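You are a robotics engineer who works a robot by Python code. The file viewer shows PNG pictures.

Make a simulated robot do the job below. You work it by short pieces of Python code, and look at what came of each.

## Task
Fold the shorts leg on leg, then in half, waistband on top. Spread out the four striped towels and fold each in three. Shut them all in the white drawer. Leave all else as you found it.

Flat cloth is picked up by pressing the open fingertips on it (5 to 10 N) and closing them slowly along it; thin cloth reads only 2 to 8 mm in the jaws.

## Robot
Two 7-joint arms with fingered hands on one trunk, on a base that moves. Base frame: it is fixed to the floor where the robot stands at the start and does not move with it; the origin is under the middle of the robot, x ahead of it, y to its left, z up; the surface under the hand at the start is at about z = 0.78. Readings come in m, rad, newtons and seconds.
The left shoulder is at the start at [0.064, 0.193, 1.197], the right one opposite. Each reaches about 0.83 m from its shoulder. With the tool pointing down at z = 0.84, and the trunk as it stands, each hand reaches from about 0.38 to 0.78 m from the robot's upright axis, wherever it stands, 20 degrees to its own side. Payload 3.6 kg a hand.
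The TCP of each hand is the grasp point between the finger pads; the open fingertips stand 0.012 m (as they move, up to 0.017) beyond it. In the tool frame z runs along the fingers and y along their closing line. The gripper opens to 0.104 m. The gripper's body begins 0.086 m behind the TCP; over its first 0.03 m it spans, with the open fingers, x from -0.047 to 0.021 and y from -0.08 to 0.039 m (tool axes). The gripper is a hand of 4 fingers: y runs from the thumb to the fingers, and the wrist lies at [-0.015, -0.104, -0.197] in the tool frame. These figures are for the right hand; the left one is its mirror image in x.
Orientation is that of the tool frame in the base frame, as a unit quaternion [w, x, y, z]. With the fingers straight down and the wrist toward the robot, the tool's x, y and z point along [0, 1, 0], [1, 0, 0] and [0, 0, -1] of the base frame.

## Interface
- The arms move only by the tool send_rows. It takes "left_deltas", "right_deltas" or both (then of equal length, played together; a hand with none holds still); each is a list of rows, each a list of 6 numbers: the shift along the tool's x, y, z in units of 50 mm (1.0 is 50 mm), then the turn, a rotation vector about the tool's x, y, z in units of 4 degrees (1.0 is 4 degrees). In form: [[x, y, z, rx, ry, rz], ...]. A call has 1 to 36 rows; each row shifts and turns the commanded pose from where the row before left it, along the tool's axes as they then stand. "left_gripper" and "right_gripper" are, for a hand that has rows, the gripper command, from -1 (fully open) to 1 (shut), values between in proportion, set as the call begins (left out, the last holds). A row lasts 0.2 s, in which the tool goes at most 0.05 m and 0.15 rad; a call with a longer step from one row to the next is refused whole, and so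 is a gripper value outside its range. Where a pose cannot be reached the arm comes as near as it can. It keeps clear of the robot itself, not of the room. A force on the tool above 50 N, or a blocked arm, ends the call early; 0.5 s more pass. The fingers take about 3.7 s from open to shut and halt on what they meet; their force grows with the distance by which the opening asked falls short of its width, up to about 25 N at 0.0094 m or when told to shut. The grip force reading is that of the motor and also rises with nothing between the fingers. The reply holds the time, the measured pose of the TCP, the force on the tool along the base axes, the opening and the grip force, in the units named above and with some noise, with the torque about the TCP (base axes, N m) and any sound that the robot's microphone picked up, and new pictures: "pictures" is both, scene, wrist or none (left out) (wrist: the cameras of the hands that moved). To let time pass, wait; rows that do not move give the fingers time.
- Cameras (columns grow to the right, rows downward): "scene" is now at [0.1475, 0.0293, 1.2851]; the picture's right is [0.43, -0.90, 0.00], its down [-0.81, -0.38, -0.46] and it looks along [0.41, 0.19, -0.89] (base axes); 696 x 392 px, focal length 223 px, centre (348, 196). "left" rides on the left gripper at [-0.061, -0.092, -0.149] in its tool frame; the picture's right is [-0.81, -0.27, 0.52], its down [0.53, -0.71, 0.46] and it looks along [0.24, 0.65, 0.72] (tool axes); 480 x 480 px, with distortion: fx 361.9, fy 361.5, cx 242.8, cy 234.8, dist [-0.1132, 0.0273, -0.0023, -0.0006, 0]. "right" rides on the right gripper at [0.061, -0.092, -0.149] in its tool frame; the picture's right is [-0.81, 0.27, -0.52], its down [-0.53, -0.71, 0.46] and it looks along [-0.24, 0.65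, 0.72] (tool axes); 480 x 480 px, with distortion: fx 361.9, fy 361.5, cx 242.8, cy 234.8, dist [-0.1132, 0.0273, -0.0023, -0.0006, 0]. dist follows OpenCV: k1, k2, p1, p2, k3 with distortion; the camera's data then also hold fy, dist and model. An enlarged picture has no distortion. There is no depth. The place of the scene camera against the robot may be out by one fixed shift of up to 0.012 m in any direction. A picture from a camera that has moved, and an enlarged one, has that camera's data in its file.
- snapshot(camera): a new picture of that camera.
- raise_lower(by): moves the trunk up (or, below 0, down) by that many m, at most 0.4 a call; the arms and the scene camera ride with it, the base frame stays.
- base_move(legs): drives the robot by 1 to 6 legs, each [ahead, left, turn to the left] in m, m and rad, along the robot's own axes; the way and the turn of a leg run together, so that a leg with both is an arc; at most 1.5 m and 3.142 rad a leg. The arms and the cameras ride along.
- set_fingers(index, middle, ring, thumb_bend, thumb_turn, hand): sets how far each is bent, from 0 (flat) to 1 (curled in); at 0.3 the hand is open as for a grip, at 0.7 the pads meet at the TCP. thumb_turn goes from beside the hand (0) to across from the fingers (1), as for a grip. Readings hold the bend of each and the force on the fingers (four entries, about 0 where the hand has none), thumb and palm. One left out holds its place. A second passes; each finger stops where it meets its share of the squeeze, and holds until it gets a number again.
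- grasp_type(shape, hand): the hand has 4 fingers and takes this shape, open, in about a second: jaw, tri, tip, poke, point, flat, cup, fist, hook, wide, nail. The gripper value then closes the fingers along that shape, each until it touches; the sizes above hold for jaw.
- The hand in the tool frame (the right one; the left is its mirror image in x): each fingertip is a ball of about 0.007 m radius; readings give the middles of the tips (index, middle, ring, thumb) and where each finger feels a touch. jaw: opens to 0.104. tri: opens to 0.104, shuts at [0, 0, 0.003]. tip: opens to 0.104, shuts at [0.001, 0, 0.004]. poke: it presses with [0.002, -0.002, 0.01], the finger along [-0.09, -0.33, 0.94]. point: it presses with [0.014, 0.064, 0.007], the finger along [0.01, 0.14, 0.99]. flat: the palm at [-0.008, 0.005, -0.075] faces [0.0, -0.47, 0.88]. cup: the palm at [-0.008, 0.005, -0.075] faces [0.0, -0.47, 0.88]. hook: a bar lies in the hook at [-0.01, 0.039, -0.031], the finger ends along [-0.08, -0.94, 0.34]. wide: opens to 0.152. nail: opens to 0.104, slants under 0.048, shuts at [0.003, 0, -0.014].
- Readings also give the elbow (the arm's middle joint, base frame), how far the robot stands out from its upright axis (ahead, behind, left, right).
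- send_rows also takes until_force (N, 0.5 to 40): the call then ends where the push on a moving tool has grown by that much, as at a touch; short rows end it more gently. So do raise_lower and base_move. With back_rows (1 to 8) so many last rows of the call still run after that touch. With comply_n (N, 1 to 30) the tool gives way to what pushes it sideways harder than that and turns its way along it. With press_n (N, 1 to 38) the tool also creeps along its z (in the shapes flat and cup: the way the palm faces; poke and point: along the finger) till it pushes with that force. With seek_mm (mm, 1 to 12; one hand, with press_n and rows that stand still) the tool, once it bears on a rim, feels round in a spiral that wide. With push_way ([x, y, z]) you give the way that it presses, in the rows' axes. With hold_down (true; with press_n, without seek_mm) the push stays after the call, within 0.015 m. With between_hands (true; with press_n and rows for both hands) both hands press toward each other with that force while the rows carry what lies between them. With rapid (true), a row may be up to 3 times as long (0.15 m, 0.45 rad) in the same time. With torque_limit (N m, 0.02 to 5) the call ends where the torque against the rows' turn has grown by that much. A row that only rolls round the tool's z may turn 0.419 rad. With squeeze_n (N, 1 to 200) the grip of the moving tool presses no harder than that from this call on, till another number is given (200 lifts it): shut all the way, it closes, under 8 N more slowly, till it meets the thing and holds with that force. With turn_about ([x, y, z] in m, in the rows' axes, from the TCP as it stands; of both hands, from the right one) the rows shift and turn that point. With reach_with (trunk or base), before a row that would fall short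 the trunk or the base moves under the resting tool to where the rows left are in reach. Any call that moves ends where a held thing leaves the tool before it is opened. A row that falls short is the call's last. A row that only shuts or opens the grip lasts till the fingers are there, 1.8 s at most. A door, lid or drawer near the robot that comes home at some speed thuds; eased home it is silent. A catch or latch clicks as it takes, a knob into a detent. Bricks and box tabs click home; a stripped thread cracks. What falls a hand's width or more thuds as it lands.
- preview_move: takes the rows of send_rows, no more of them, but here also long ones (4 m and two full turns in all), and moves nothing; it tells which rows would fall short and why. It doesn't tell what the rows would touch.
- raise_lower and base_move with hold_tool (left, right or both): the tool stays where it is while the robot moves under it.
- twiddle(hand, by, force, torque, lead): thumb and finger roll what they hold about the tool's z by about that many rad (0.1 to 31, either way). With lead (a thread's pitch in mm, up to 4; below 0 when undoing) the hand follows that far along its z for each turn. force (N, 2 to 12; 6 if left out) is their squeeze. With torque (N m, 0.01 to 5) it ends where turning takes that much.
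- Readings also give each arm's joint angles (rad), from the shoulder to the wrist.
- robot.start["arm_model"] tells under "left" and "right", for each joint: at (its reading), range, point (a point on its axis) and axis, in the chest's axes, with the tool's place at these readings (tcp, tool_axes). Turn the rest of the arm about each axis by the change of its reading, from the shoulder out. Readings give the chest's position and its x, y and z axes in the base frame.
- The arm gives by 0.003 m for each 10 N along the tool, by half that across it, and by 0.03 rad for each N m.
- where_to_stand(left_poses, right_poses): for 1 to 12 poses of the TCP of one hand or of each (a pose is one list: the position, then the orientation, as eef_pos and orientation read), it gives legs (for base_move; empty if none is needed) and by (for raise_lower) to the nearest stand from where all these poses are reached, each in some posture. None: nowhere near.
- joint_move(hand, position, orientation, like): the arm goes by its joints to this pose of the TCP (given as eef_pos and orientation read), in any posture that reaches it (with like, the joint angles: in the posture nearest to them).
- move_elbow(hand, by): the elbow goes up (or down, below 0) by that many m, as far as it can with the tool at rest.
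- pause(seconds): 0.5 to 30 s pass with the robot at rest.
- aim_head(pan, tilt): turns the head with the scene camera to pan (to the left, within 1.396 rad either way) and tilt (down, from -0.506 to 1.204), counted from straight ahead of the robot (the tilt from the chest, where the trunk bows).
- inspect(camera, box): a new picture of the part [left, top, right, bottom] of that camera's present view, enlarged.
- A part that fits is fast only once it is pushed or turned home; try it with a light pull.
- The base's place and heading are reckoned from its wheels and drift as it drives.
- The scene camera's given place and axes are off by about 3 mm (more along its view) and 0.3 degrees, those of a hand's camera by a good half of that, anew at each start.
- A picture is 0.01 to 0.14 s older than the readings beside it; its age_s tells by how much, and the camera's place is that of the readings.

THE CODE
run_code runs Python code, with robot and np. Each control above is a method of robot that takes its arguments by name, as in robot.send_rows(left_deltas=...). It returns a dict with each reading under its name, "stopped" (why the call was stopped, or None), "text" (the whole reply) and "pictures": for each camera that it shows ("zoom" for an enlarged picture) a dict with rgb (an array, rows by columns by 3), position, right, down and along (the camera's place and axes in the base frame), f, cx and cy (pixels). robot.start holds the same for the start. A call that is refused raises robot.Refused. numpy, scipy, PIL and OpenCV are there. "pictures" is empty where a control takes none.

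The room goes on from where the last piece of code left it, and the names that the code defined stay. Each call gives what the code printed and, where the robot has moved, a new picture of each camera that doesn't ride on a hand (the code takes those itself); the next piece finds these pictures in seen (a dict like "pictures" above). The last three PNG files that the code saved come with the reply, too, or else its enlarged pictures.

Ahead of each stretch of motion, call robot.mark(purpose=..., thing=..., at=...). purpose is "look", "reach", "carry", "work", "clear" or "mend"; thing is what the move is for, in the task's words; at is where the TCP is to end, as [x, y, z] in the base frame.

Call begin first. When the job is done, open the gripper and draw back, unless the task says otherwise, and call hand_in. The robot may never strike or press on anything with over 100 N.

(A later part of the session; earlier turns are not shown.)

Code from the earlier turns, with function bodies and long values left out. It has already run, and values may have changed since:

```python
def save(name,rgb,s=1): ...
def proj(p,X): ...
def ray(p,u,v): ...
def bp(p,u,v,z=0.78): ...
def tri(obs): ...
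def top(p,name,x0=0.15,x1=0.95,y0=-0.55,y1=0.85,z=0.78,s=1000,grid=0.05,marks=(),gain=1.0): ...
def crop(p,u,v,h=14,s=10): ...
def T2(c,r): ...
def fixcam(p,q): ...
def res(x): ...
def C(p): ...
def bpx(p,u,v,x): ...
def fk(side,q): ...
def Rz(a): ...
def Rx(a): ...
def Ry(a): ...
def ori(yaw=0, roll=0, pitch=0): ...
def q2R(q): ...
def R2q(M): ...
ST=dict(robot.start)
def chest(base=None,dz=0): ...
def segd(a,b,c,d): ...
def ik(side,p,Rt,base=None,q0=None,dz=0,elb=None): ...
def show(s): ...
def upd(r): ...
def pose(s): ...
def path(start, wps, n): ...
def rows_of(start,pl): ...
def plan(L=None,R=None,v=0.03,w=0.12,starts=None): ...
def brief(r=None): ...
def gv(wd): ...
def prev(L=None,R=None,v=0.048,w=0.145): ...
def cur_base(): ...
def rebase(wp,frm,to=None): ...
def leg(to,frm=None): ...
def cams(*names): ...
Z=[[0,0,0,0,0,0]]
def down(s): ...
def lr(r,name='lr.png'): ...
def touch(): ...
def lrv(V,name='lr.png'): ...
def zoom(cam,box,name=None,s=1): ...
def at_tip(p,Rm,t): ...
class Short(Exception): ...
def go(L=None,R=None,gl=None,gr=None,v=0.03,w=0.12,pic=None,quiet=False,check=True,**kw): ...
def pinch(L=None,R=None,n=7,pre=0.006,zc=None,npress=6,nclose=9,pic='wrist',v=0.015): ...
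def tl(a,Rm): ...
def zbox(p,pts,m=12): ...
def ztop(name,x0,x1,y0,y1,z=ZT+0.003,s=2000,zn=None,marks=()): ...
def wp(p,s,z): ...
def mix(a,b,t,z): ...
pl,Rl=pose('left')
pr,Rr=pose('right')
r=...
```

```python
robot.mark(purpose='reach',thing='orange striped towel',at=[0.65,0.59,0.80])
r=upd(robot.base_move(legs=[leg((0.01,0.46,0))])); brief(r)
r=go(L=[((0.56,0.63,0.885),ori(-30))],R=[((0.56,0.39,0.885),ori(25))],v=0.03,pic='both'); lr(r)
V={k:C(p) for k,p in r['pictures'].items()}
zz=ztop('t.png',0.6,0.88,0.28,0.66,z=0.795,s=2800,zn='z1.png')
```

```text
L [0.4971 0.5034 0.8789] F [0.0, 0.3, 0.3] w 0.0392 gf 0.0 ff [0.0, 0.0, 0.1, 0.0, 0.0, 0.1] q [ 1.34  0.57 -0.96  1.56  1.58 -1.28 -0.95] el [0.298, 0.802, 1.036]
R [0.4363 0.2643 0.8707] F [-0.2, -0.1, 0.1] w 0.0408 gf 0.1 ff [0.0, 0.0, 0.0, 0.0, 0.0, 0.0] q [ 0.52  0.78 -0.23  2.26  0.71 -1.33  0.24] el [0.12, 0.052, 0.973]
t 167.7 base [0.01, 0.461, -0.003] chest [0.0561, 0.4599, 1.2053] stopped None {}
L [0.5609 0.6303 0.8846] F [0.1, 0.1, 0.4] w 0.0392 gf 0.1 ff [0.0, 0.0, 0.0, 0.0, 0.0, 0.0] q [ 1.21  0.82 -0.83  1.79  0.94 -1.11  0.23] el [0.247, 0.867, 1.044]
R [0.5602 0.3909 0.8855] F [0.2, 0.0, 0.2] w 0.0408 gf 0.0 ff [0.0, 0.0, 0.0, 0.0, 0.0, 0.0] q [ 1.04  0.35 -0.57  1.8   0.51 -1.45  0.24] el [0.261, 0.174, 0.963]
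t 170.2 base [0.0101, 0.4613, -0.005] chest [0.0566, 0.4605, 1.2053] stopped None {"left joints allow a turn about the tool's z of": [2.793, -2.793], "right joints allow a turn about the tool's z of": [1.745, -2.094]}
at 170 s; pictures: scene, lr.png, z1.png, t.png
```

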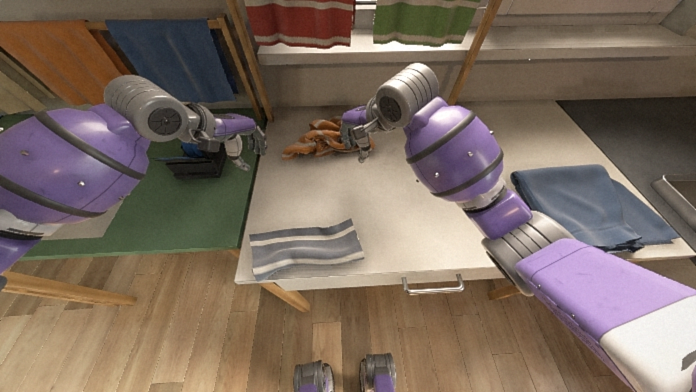

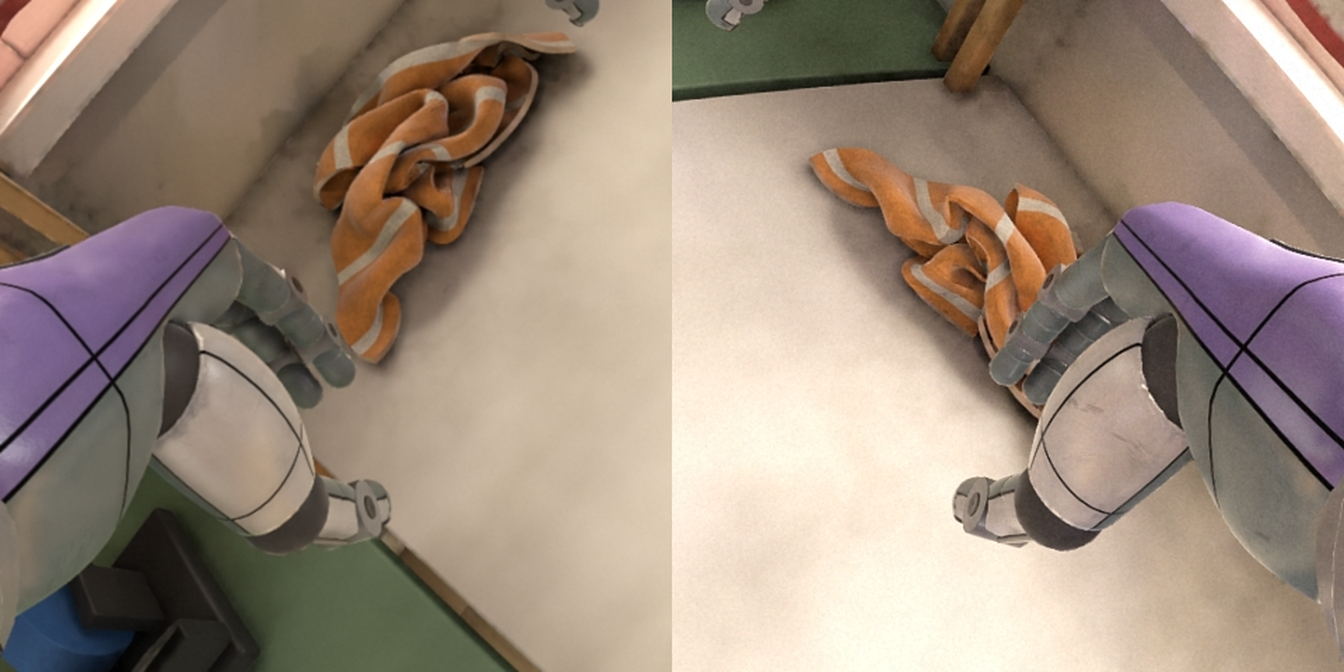

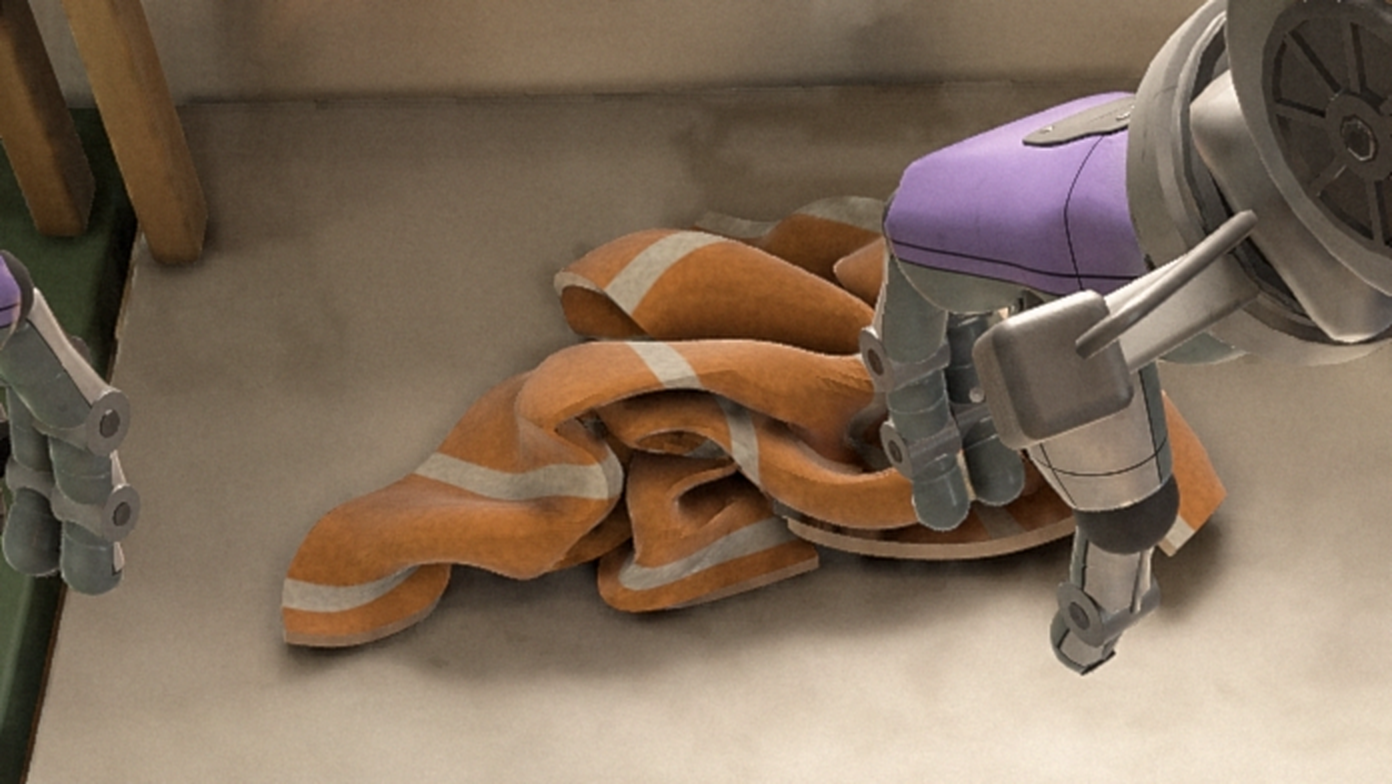

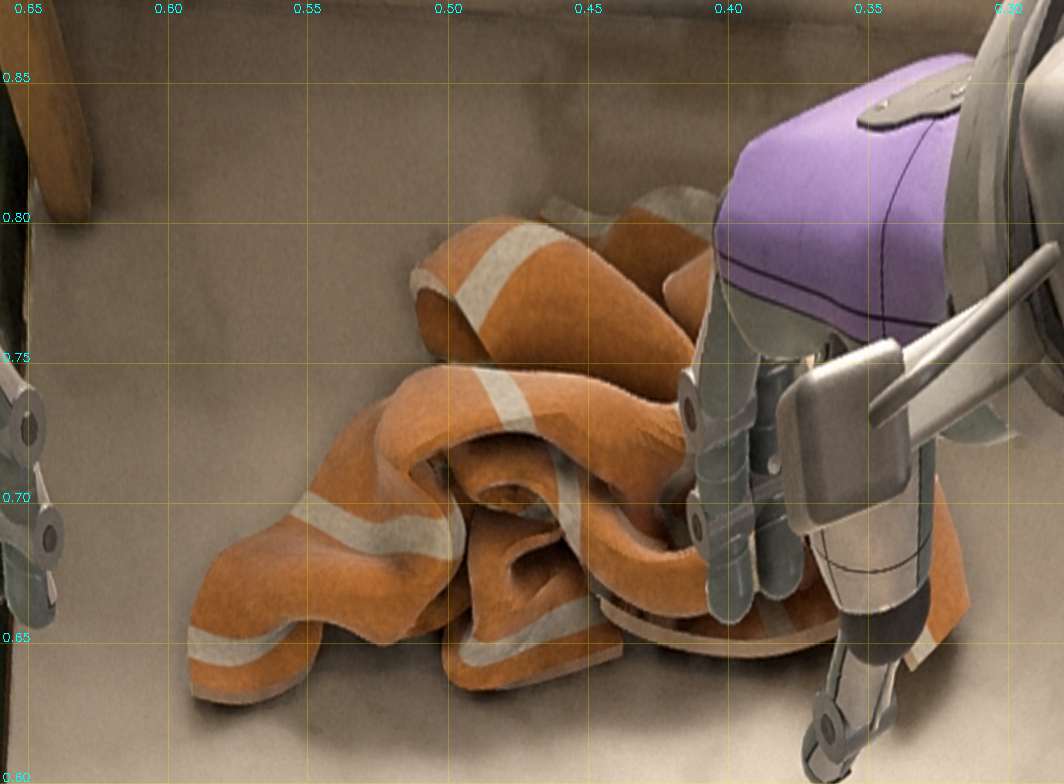

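```python
zl=zoom('left',[215,80,385,280],'z2.png',2); zr=zoom('right',[85,90,255,260],'z3.png',2)
print('C',tri([(zz,283/2,642/2),(V['right'],(810-672)/1.4,160/1.4),(V['left'],376/1.4,364/1.4)]))
print('D',tri([(zz,818/2,566/2),(V['right'],(975-672)/1.4,337/1.4),(V['left'],483/1.4,168/1.4)]))
```

```text
C (array([0.6397, 0.5933, 0.7876]), [0.0012, 0.0004, 0.0014])
D (array([0.6602, 0.4372, 0.7832]), [0.002, 0.0001, 0.0021])
at 170 s; pictures: z2.png, z3.png
```

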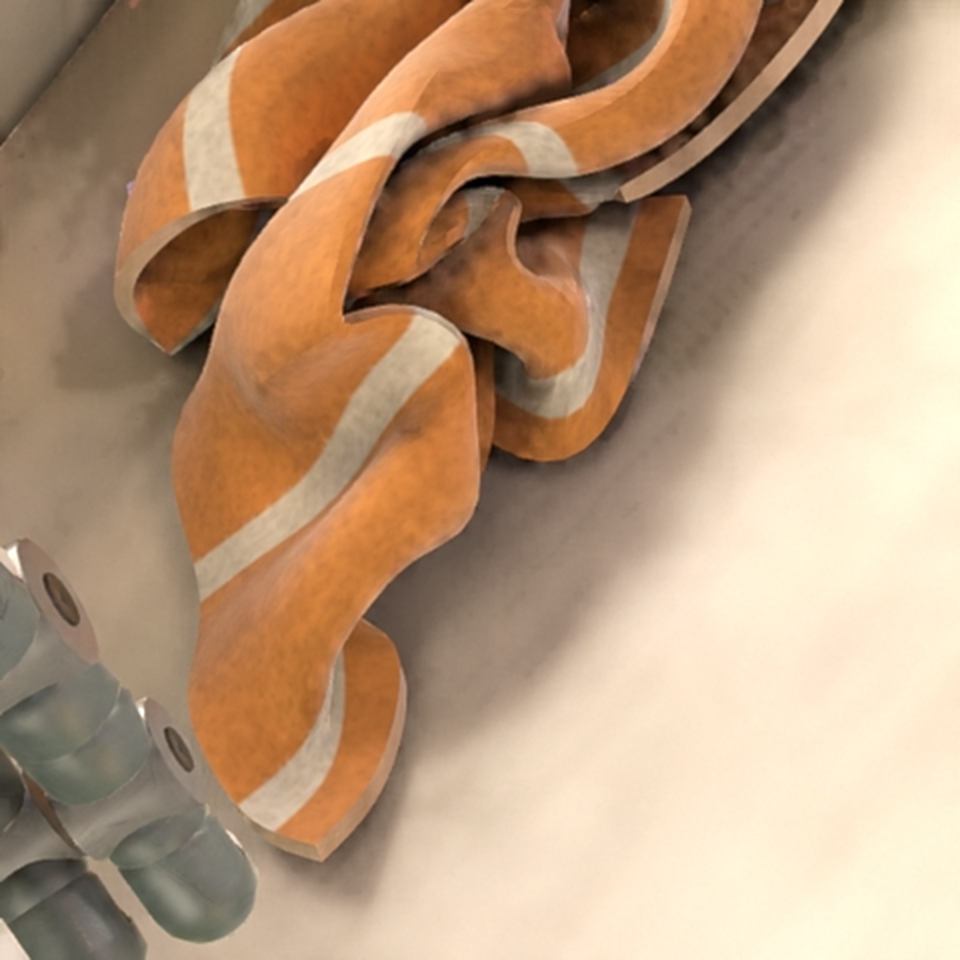

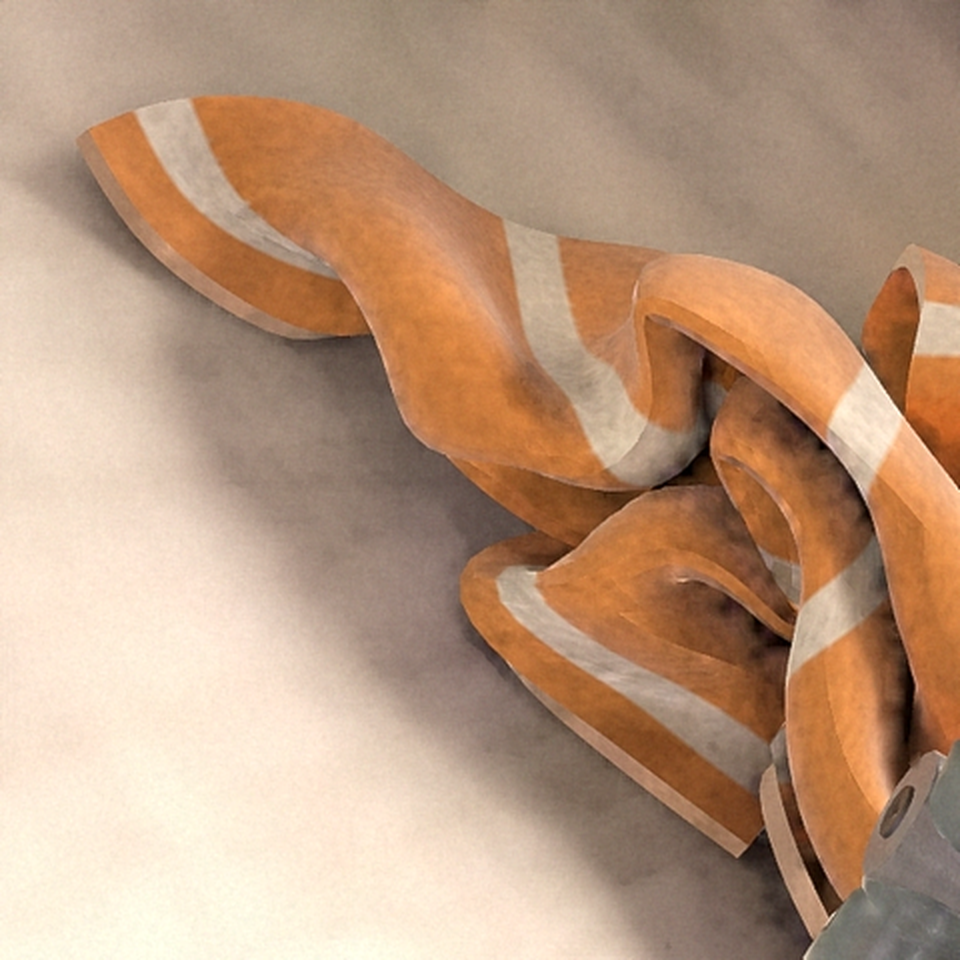

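```python
robot.mark(purpose='reach',thing='orange striped towel, two corners',at=[0.6525,0.463,0.794])
r=upd(robot.grasp_type(shape='tip',hand='right')); print(ST['right_fingertips'])
OL=ori(-17,0,-1); OR=ori(24,0,-1)
r=go(L=[((0.635,0.585,0.845),OL),((0.643,0.581,0.815),OL)],R=[((0.64,0.455,0.845),OR),((0.652,0.463,0.815),OR)],gr=gv(0.04),v=[0.016,0.008],pic='wrist'); lr(r); touch()
```

```text
[[-0.0001, 0.0579, 0.0026], [-0.0096, -0.0032, -0.0441], [-0.0249, -0.0082, -0.0509], [0.0002, -0.0589, 0.0023]]
L [0.642  0.5808 0.8147] F [0.2, 0.3, 0.3] w 0.0392 gf 0.1 ff [0.1, 0.0, 0.1, 0.0, 0.0, 0.0] q [ 1.27  0.48 -0.92  1.34  0.66 -1.    0.39] el [0.298, 0.777, 1.015]
R [0.6517 0.4632 0.8156] F [-0.3, -0.2, 1.2] w 0.0412 gf 0.1 ff [0.0, 0.0, 0.0, 0.0, 0.0, 0.0] q [ 1.24  0.1  -0.72  1.13  0.44 -1.07  0.2 ] el [0.312, 0.256, 0.993]
t 174.2 base [0.0101, 0.4613, -0.005] chest [0.0565, 0.4605, 1.2055] stopped None {"left joints allow a turn about the tool's z of": [1.047, -1.396], "right joints allow a turn about the tool's z of": [1.396, -0.873]}
left ff [0.1, 0.0, 0.1, 0.0, 0.0, 0.0] tips [[-0.006, 0.0266, 0.0038], [0.0106, 0.0269, 0.0043], [0.0265, 0.0283, -0.0001], [0.0003, -0.0282, 0.003]]
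right ff [0.0, 0.0, 0.0, 0.0, 0.0, 0.0] tips [[-0.0013, 0.0269, 0.0038], [-0.0083, -0.0045, -0.047], [-0.0252, -0.0072, -0.0556], [0.0005, -0.0286, 0.0031]]
at 174 s; pictures: scene, lr.png
```

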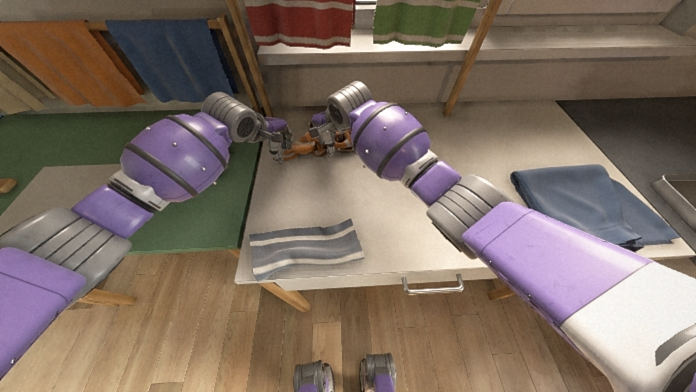

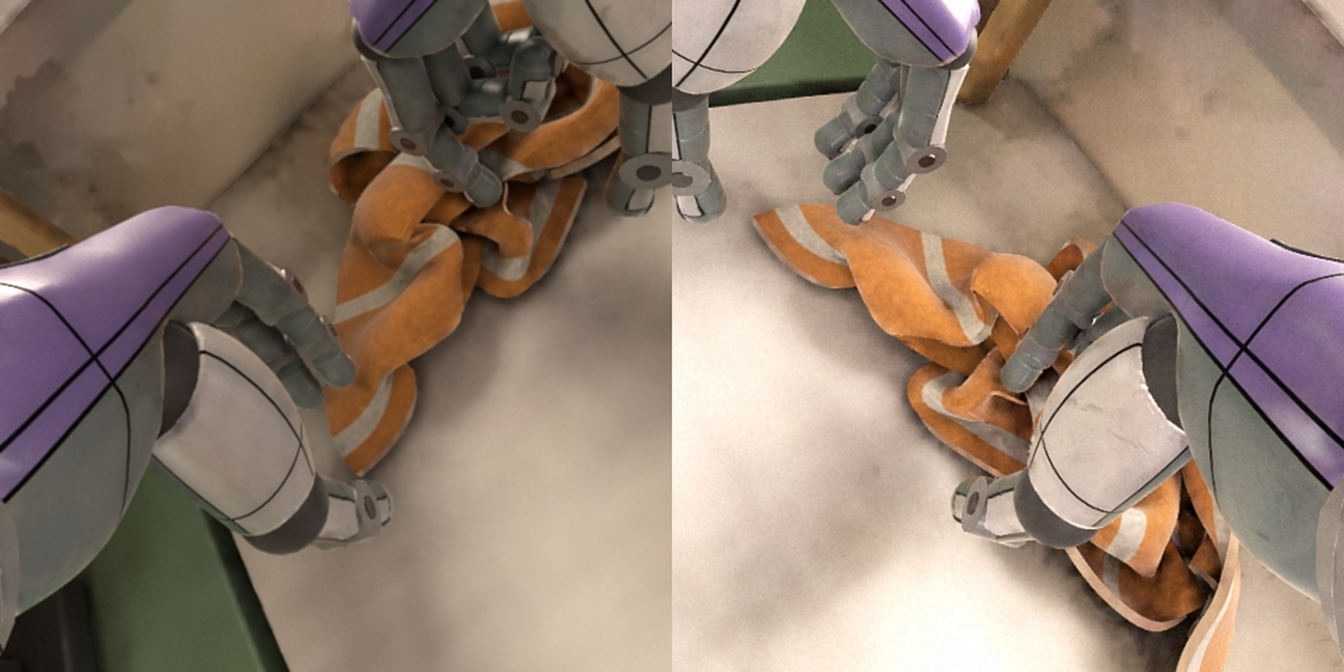

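```python
go(L=[((0.642,0.574,0.801),OL)],R=[((0.648,0.461,0.802),OR)],v=0.007,quiet=True)
robot.mark(purpose='work',thing='orange striped towel, spread out',at=[0.60,0.42,0.90])
r=pinch(L=1,R=1,n=6,npress=5,nclose=7); lr(r,'lr0.png')
r=go(L=[((0.63,0.578,0.825),OL),((0.59,0.60,0.875),ori(-20))],R=[((0.636,0.457,0.825),OR),((0.595,0.425,0.875),ori(20))],v=[0.012,0.02],pic='wrist'); lr(r); touch()
zz=zoom('scene',[250,90,420,200],'z1.png',2)
```

```text
L [0.6428 0.5739 0.7949] F [0.5, 0.5, 4.6] w 0.0396 gf 0.1 ff [0.0, 0.1, 0.0, 0.0, 0.1, 0.0] q [ 1.25  0.45 -0.93  1.3   0.61 -0.95  0.4 ] el [0.295, 0.768, 1.006]
R [0.6478 0.4616 0.8038] F [0.0, 0.7, 5.6] w 0.0396 gf 0.0 ff [0.0, 0.1, 0.1, 0.0, 0.1, 0.0] q [ 1.22  0.1  -0.72  1.13  0.42 -1.04  0.2 ] el [0.307, 0.255, 0.987]
t 176.4 base [0.0101, 0.4613, -0.005] chest [0.0557, 0.4605, 1.2056] stopped None {'left_mean force': [0.53, 0.36, 1.81], 'right_mean force': [-0.14, 0.49, 5.23], "left joints allow a turn about the tool's z of": [1.047, -1.047], "right joints allow a turn about the tool's z of": [1.396, -0.873]}
L [0.6427 0.5734 0.7952] F [-0.8, 0.9, 7.1] w 0.0 gf 24.8 ff [0.0, 0.0, 0.1, 0.0, 0.0, 0.0] q [ 1.25  0.45 -0.93  1.3   0.61 -0.95  0.4 ] el [0.296, 0.768, 1.006]
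R [0.6475 0.4609 0.7966] F [-0.5, -0.6, 5.8] w 0.0 gf 24.6 ff [0.0, 0.0, 0.0, 0.0, 0.1, 0.1] q [ 1.21  0.1  -0.73  1.11  0.42 -1.02  0.19] el [0.306, 0.256, 0.986]
t 182.0 base [0.0101, 0.4613, -0.005] chest [0.0554, 0.4604, 1.2055] stopped None {'left_mean force': [-0.37, 0.74, 5.86], 'right_mean force': [-1.28, -0.39, 5.63], "left joints allow a turn about the tool's z of": [1.047, -1.222], "right joints allow a turn about the tool's z of": [1.222, -0.873]}
left ff [0.0, 0.0, 0.1, 0.0, 0.0, 0.0] tips [[-0.0053, 0.0059, 0.0047], [0.0097, 0.0017, 0.0031], [0.0265, 0.0002, 0.0006], [-0.0003, -0.0071, 0.0028]]
right ff [0.0, 0.0, 0.0, 0.0, 0.1, 0.1] tips [[0.0039, -0.0109, -0.0021], [-0.0095, 0.0011, -0.0538], [-0.0251, -0.0039, -0.0661], [-0.0079, 0.0064, -0.0015]]
L [0.5898 0.601  0.8713] F [0.5, 0.2, 0.0] w 0.0 gf 25.0 ff [0.0, 0.0, 0.0, 0.0, 0.0, 0.1] q [ 1.23  0.66 -0.86  1.7   0.73 -1.18  0.43] el [0.272, 0.828, 1.027]
R [0.5952 0.4244 0.8721] F [0.0, 0.1, 0.1] w 0.0 gf 3.0 ff [0.0, 0.0, 0.0, 0.0, 0.0, 0.0] q [ 1.14  0.25 -0.66  1.6   0.41 -1.39  0.35] el [0.287, 0.208, 0.974]
t 183.8 base [0.0101, 0.4613, -0.005] chest [0.0566, 0.4606, 1.2054] stopped None {"left joints allow a turn about the tool's z of": [1.745, -2.618], "right joints allow a turn about the tool's z of": [2.094, -1.571]}
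left ff [0.0, 0.0, 0.0, 0.0, 0.0, 0.1] tips [[-0.0053, 0.0059, 0.0047], [0.0097, 0.0017, 0.0031], [0.0265, 0.0002, 0.0006], [-0.0003, -0.0071, 0.0028]]
right ff [0.0, 0.0, 0.0, 0.0, 0.0, 0.0] tips [[0.0035, -0.005, 0.0012], [-0.0087, -0.0038, -0.0485], [-0.0254, -0.0069, -0.056], [-0.007, 0.0007, -0.0004]]
at 185 s; pictures: scene, lr0.png, lr.png, z1.png
```

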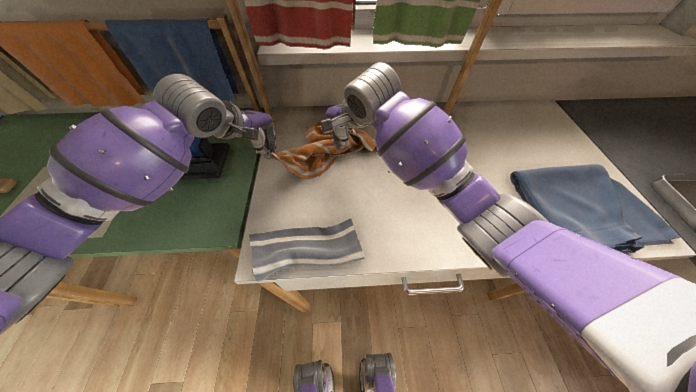

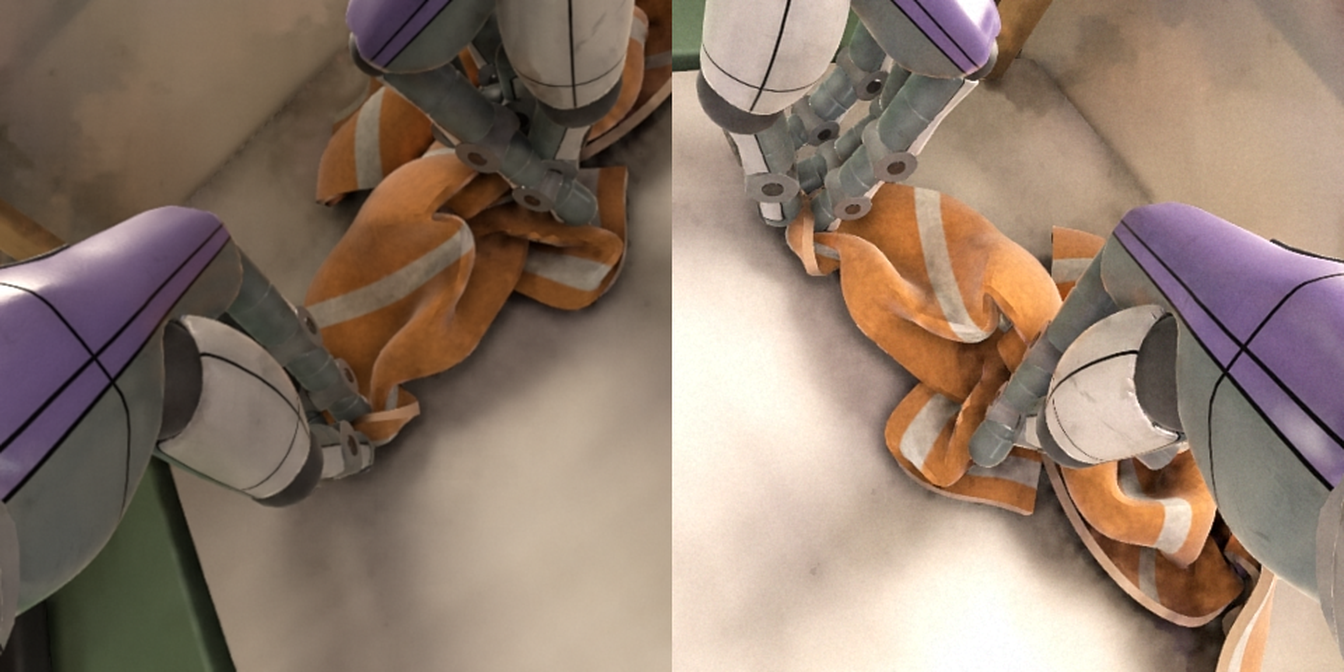

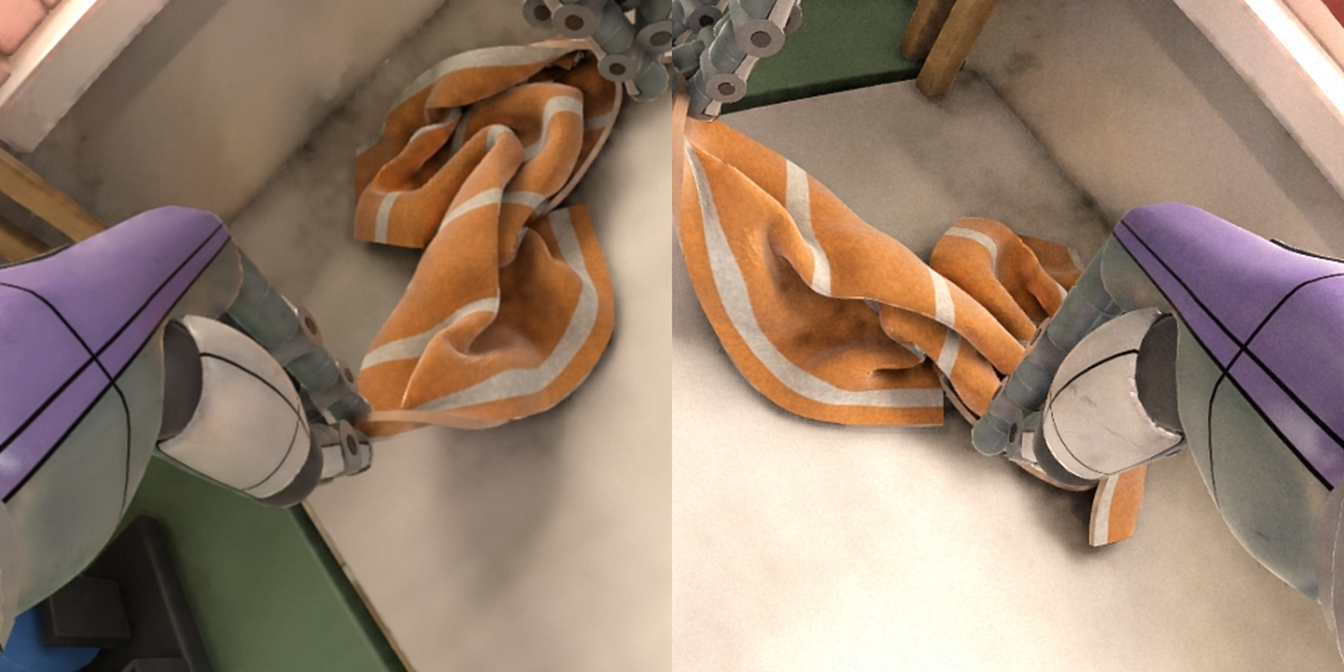

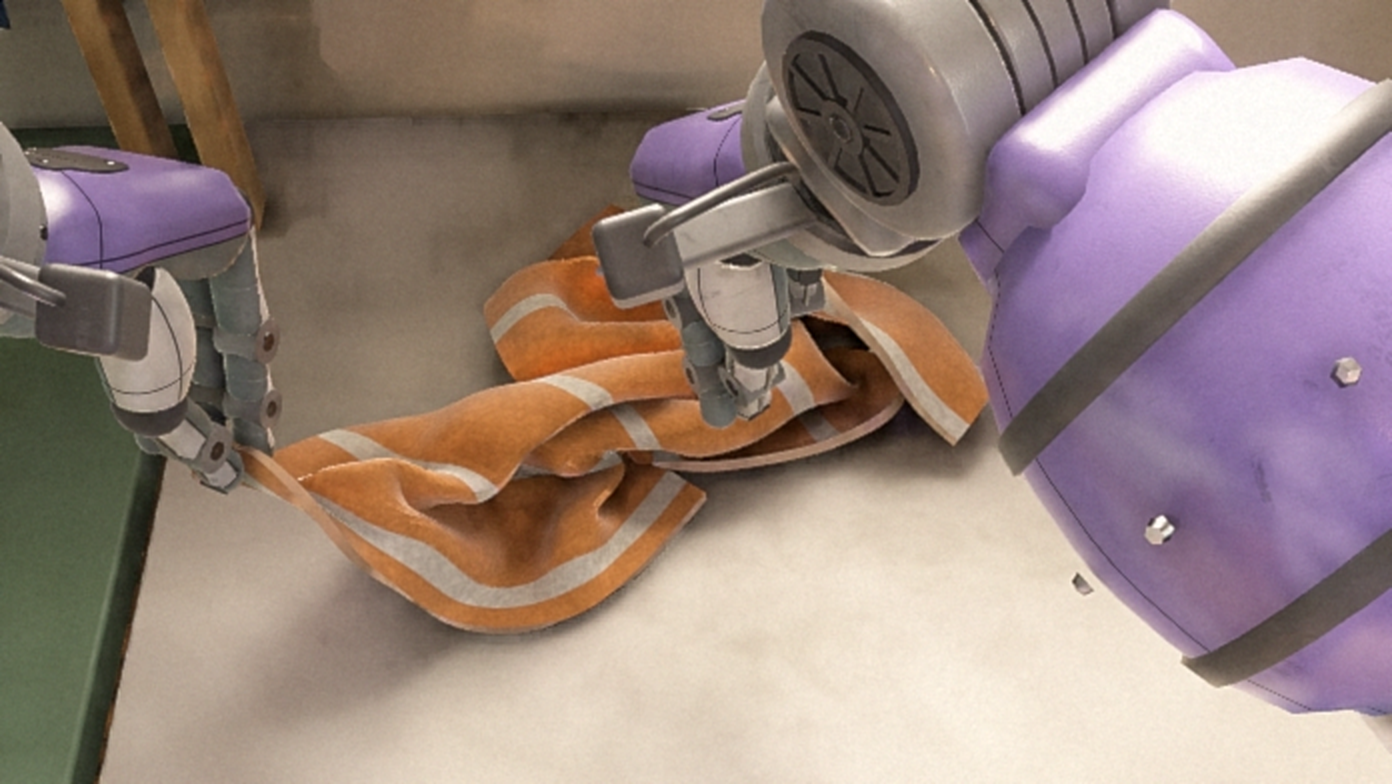

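```python
robot.mark(purpose='mend',thing='orange striped towel, second corner',at=[0.47,0.60,0.87])
r=upd(robot.grasp_type(shape='jaw',hand='right'))
r=go(L=[((0.53,0.615,0.88),ori(-22)),((0.455,0.625,0.87),ori(-25))],R=[((0.56,0.40,0.875),ori(24)),((0.535,0.375,0.87),ori(28))],gr=gv(0.042),v=0.016,pic='wrist'); lr(r)
V={k:C(p) for k,p in r['pictures'].items()}
zz=ztop('t.png',0.42,0.85,0.28,0.68,z=0.784,s=2200,zn='z1.png')
```

```text
L [0.4551 0.6251 0.8714] F [0.5, 0.3, 0.2] w 0.0 gf 25.4 ff [0.0, 0.0, 0.0, 0.0, 0.0, 0.1] q [ 0.97  1.01 -0.81  2.22  0.72 -1.14  0.58] el [0.184, 0.906, 1.047]
R [0.534  0.3749 0.8703] F [0.1, -0.1, 0.1] w 0.0416 gf 0.0 ff [0.0, 0.0, 0.0, 0.0, 0.1, 0.0] q [ 0.98  0.46 -0.59  1.89  0.57 -1.4   0.24] el [0.239, 0.144, 0.961]
t 189.2 base [0.01, 0.4613, -0.005] chest [0.0566, 0.4605, 1.205] stopped None {"left joints allow a turn about the tool's z of": [3.665, -1.047], "right joints allow a turn about the tool's z of": [1.745, -3.142]}
at 189 s; pictures: scene, lr.png, z1.png, t.png
```

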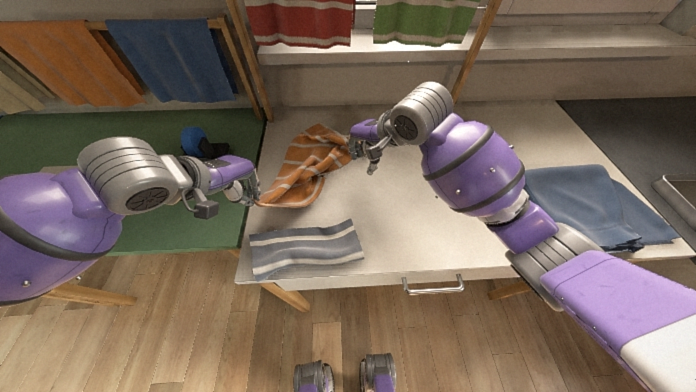

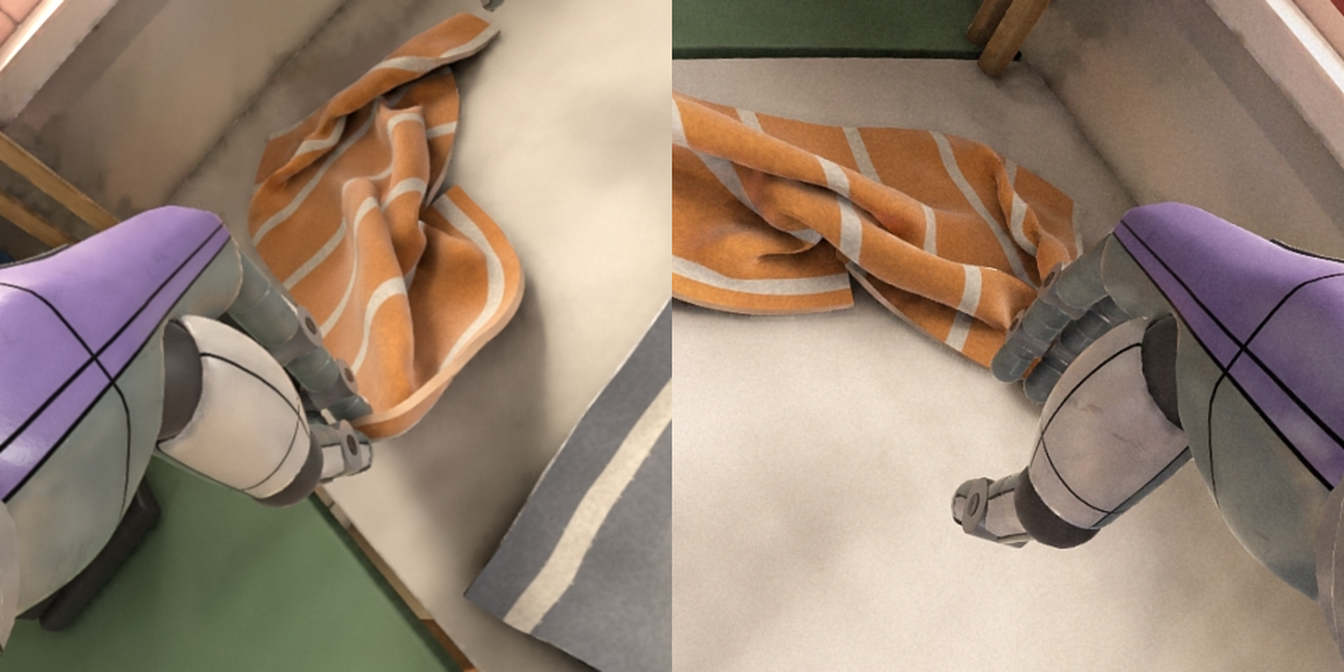

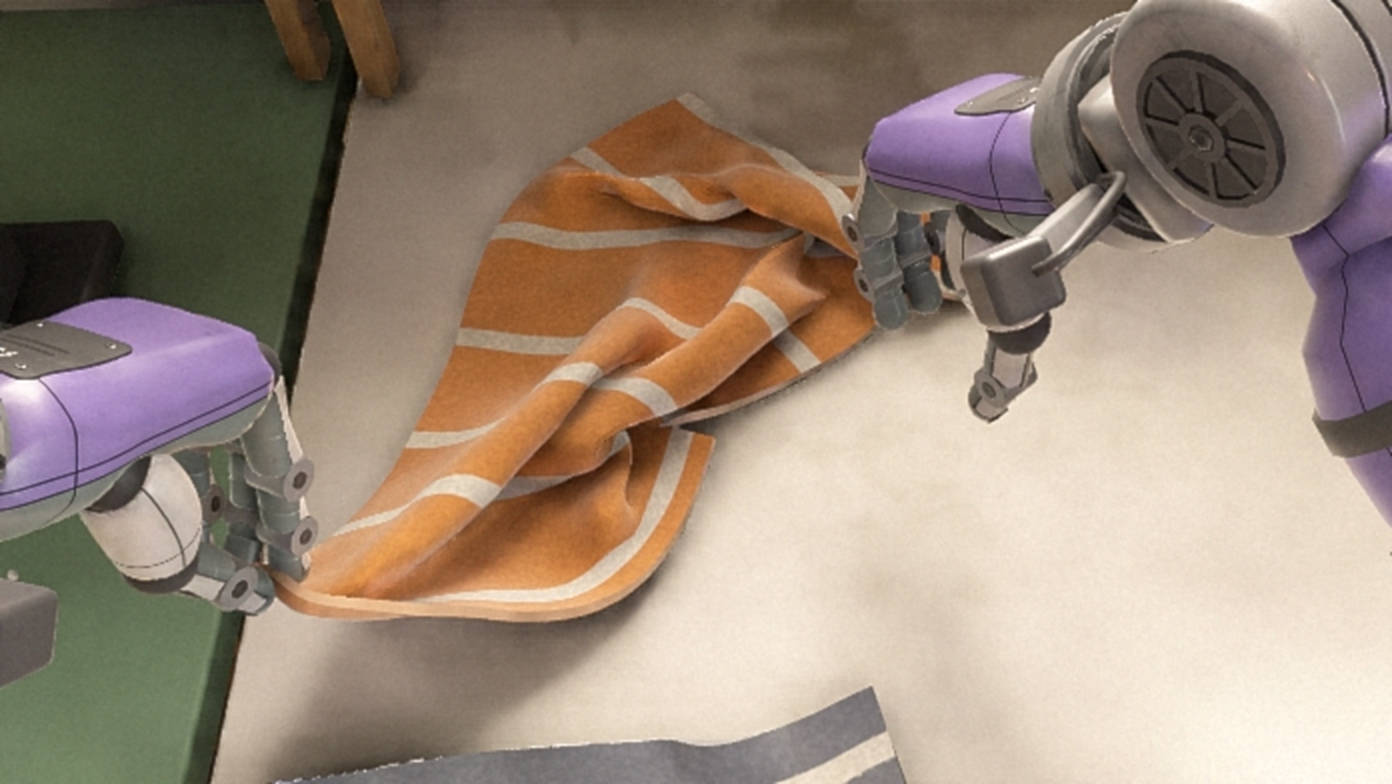

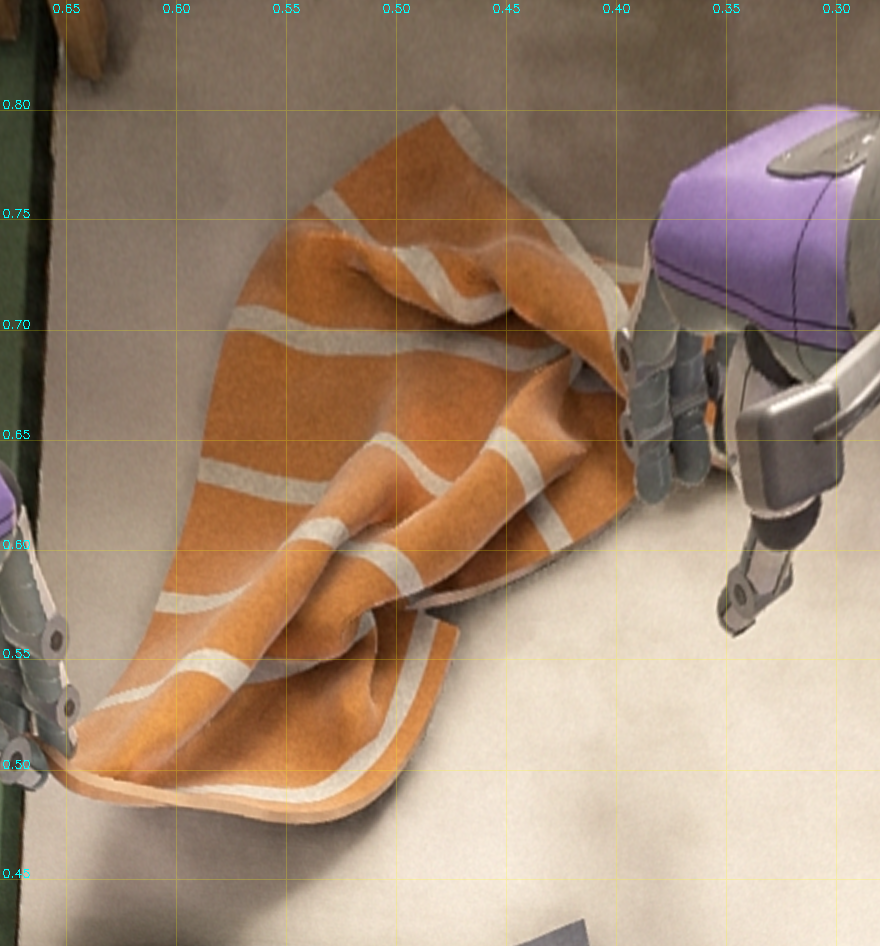

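```python
print('D',tri([(zz,715/2,438/2),(V['right'],(854-672)/1.4,305/1.4),(V['left'],457/1.4,186/1.4)]))
OR=ori(60,0,-3)
robot.mark(purpose='reach',thing='orange striped towel, second corner',at=[0.53,0.489,0.795])
go(R=[((0.522,0.47,0.84),OR),((0.529,0.489,0.803),OR)],v=[0.03,0.012],quiet=True)
r=upd(robot.send_rows(right_deltas=Z*6,press_n=6,pictures='wrist')); brief(r); touch()
V=cams('left','right'); lrv(V)
```

```text
D (array([0.5608, 0.4706, 0.7884]), [0.0005, 0.0006, 0.0012])
L [0.455  0.625  0.8714] F [0.4, 0.1, 0.0] w 0.0 gf 25.5 ff [0.1, 0.0, 0.0, 0.0, 0.0, 0.0] q [ 0.97  1.01 -0.81  2.22  0.72 -1.14  0.58] el [0.184, 0.906, 1.047]
R [0.5289 0.4893 0.7999] F [-1.1, -0.2, 4.5] w 0.0416 gf 0.1 ff [0.0, 0.0, 0.0, 0.1, 0.0, 0.0] q [ 1.04  0.29 -0.78  1.54  0.83 -1.1  -0.33] el [0.263, 0.199, 0.955]
t 193.4 base [0.0101, 0.4613, -0.005] chest [0.0563, 0.4605, 1.205] stopped None {'left_mean force': [0.41, 0.11, -0.05], 'right_mean force': [-0.56, -0.36, 3.49], "right joints allow a turn about the tool's z of": [2.094, -1.396]}
left ff [0.1, 0.0, 0.0, 0.0, 0.0, 0.0] tips [[-0.0053, 0.0059, 0.0047], [0.0097, 0.0017, 0.0031], [0.0265, 0.0002, 0.0006], [-0.0003, -0.0071, 0.0028]]
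right ff [0.0, 0.0, 0.0, 0.1, 0.0, 0.0] tips [[0.0054, 0.0282, 0.0035], [-0.0117, 0.0281, 0.0026], [-0.0272, 0.0277, 0.0003], [-0.0003, -0.0291, 0.0036]]
at 193 s; pictures: scene, lr.png
```

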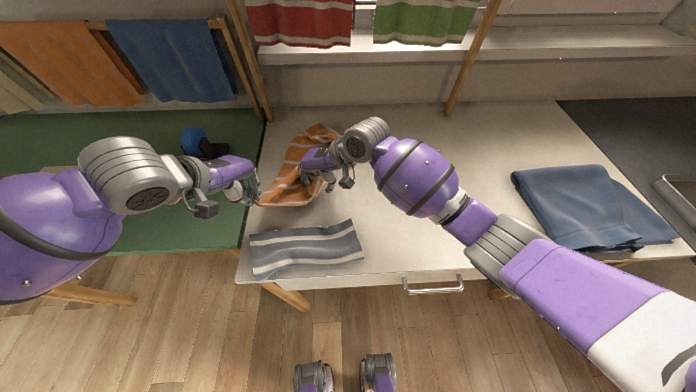

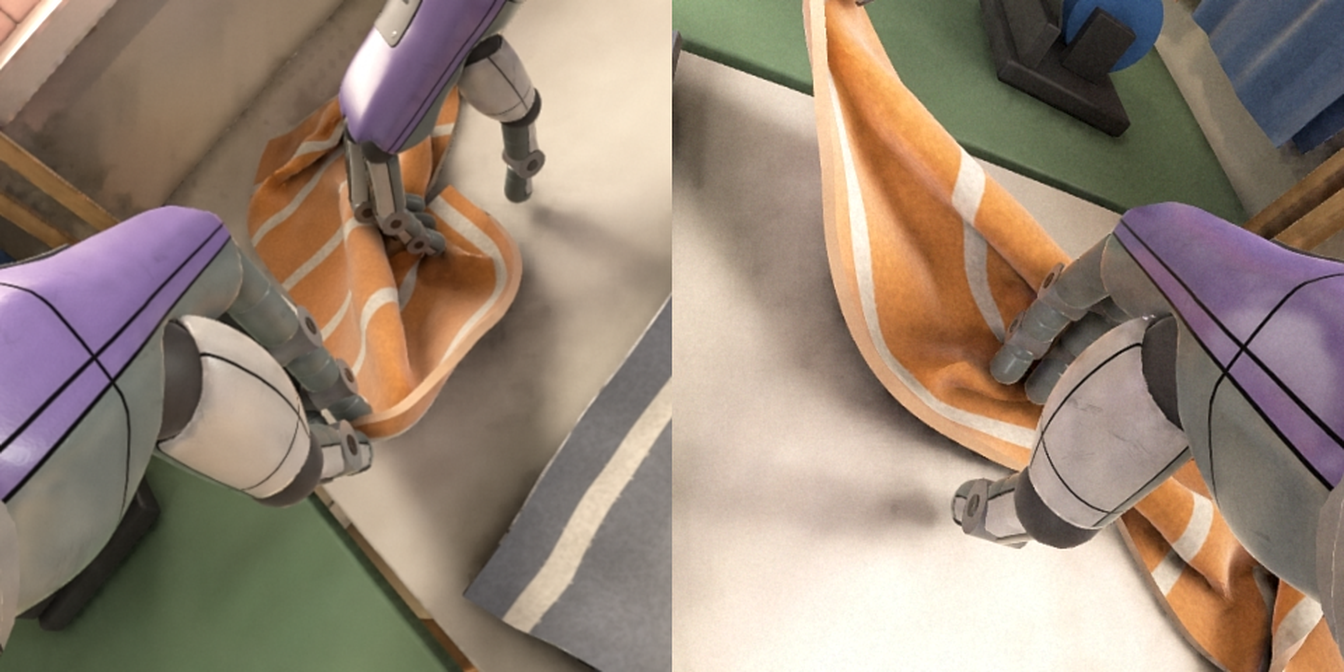

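```python
robot.mark(purpose='work',thing='orange striped towel, spread out',at=[0.50,0.43,0.88])
r=upd(robot.send_rows(right_deltas=[[0,0,0,-0.65,0,0]]*2+Z*4,press_n=6)); brief(r)
r=upd(robot.send_rows(right_deltas=Z*7,right_gripper=1,press_n=6,pictures='wrist')); brief(r); touch(); lr(r,'lr0.png')
r=go(R=[((0.522,0.478,0.825),ori(58,0,-6)),((0.49,0.435,0.875),ori(35,0,0))],v=[0.012,0.018],pic='wrist'); touch()
V=cams('left','right'); lrv(V); zz=zoom('scene',[220,100,420,230],'z1.png',2)
```

```text
L [0.455  0.6249 0.8716] F [0.4, 0.2, 0.0] w 0.0 gf 24.7 ff [0.1, 0.1, 0.0, 0.0, 0.0, 0.0] q [ 0.97  1.01 -0.81  2.22  0.72 -1.14  0.58] el [0.184, 0.906, 1.047]
R [0.5293 0.4894 0.7971] F [-0.2, -1.8, 6.4] w 0.0424 gf 0.1 ff [0.0, 0.0, 0.0, 0.0, 2.1, 0.0] q [ 0.99  0.31 -0.75  1.55  0.87 -1.01 -0.39] el [0.25, 0.191, 0.948]
t 194.9 base [0.0101, 0.4613, -0.005] chest [0.0563, 0.4603, 1.2051] stopped None {'left_mean force': [0.4, 0.15, -0.03], 'right_mean force': [-0.42, -1.07, 4.0], 'right_touch': [None, None, None, [0.0027, -0.0335, 0.0123]], "right joints allow a turn about the tool's z of": [1.92, -1.571]}
L [0.4551 0.6249 0.8715] F [0.5, 0.0, 0.0] w 0.0 gf 24.7 ff [0.0, 0.1, 0.1, 0.1, 0.1, 0.0] q [ 0.97  1.01 -0.81  2.22  0.72 -1.14  0.58] el [0.184, 0.906, 1.047]
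R [0.5298 0.4897 0.7977] F [0.7, -1.0, 5.7] w 0.0 gf 25.0 ff [0.0, 0.0, 0.0, 0.0, 0.1, 0.0] q [ 1.    0.31 -0.75  1.55  0.87 -1.01 -0.39] el [0.25, 0.191, 0.948]
t 198.6 base [0.0101, 0.4613, -0.005] chest [0.0564, 0.4604, 1.205] stopped None {'left_mean force': [0.36, 0.07, -0.02], 'right_mean force': [0.42, -0.63, 6.13], "right joints allow a turn about the tool's z of": [1.92, -1.571]}
left ff [0.0, 0.1, 0.1, 0.1, 0.1, 0.0] tips [[-0.0053, 0.0059, 0.0047], [0.0097, 0.0017, 0.0031], [0.0265, 0.0002, 0.0006], [-0.0003, -0.0071, 0.0028]]
right ff [0.0, 0.0, 0.0, 0.0, 0.1, 0.0] tips [[0.0061, 0.0104, 0.0048], [-0.0106, 0.0038, 0.0039], [-0.0268, 0.0004, 0.0006], [0.0011, -0.0056, 0.0037]]
L [0.4552 0.6246 0.8715] F [0.4, -1.1, 0.1] w 0.0 gf 25.3 ff [0.1, 0.1, 0.0, 0.0, 0.0, 0.0] q [ 0.97  1.01 -0.81  2.22  0.73 -1.14  0.58] el [0.184, 0.906, 1.047]
R [0.489  0.4349 0.8723] F [-0.6, 1.6, 0.1] w 0.0 gf 25.5 ff [0.0, 0.0, 0.0, 0.0, 0.0, 0.0] q [ 0.95  0.38 -0.68  2.    0.51 -1.47  0.26] el [0.236, 0.169, 0.946]
t 200.6 base [0.0101, 0.4613, -0.005] chest [0.0566, 0.4605, 1.205] stopped None {"right joints allow a turn about the tool's z of": [1.571, -3.491]}
left ff [0.1, 0.1, 0.0, 0.0, 0.0, 0.0] tips [[-0.0053, 0.0059, 0.0047], [0.0097, 0.0017, 0.0031], [0.0265, 0.0002, 0.0006], [-0.0003, -0.0071, 0.0028]]
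right ff [0.0, 0.0, 0.0, 0.0, 0.0, 0.0] tips [[0.0061, 0.0104, 0.0048], [-0.0105, 0.0036, 0.0041], [-0.0268, 0.0004, 0.0006], [0.0006, -0.0058, 0.0039]]
at 201 s; pictures: scene, lr0.png, lr.png, z1.png
```

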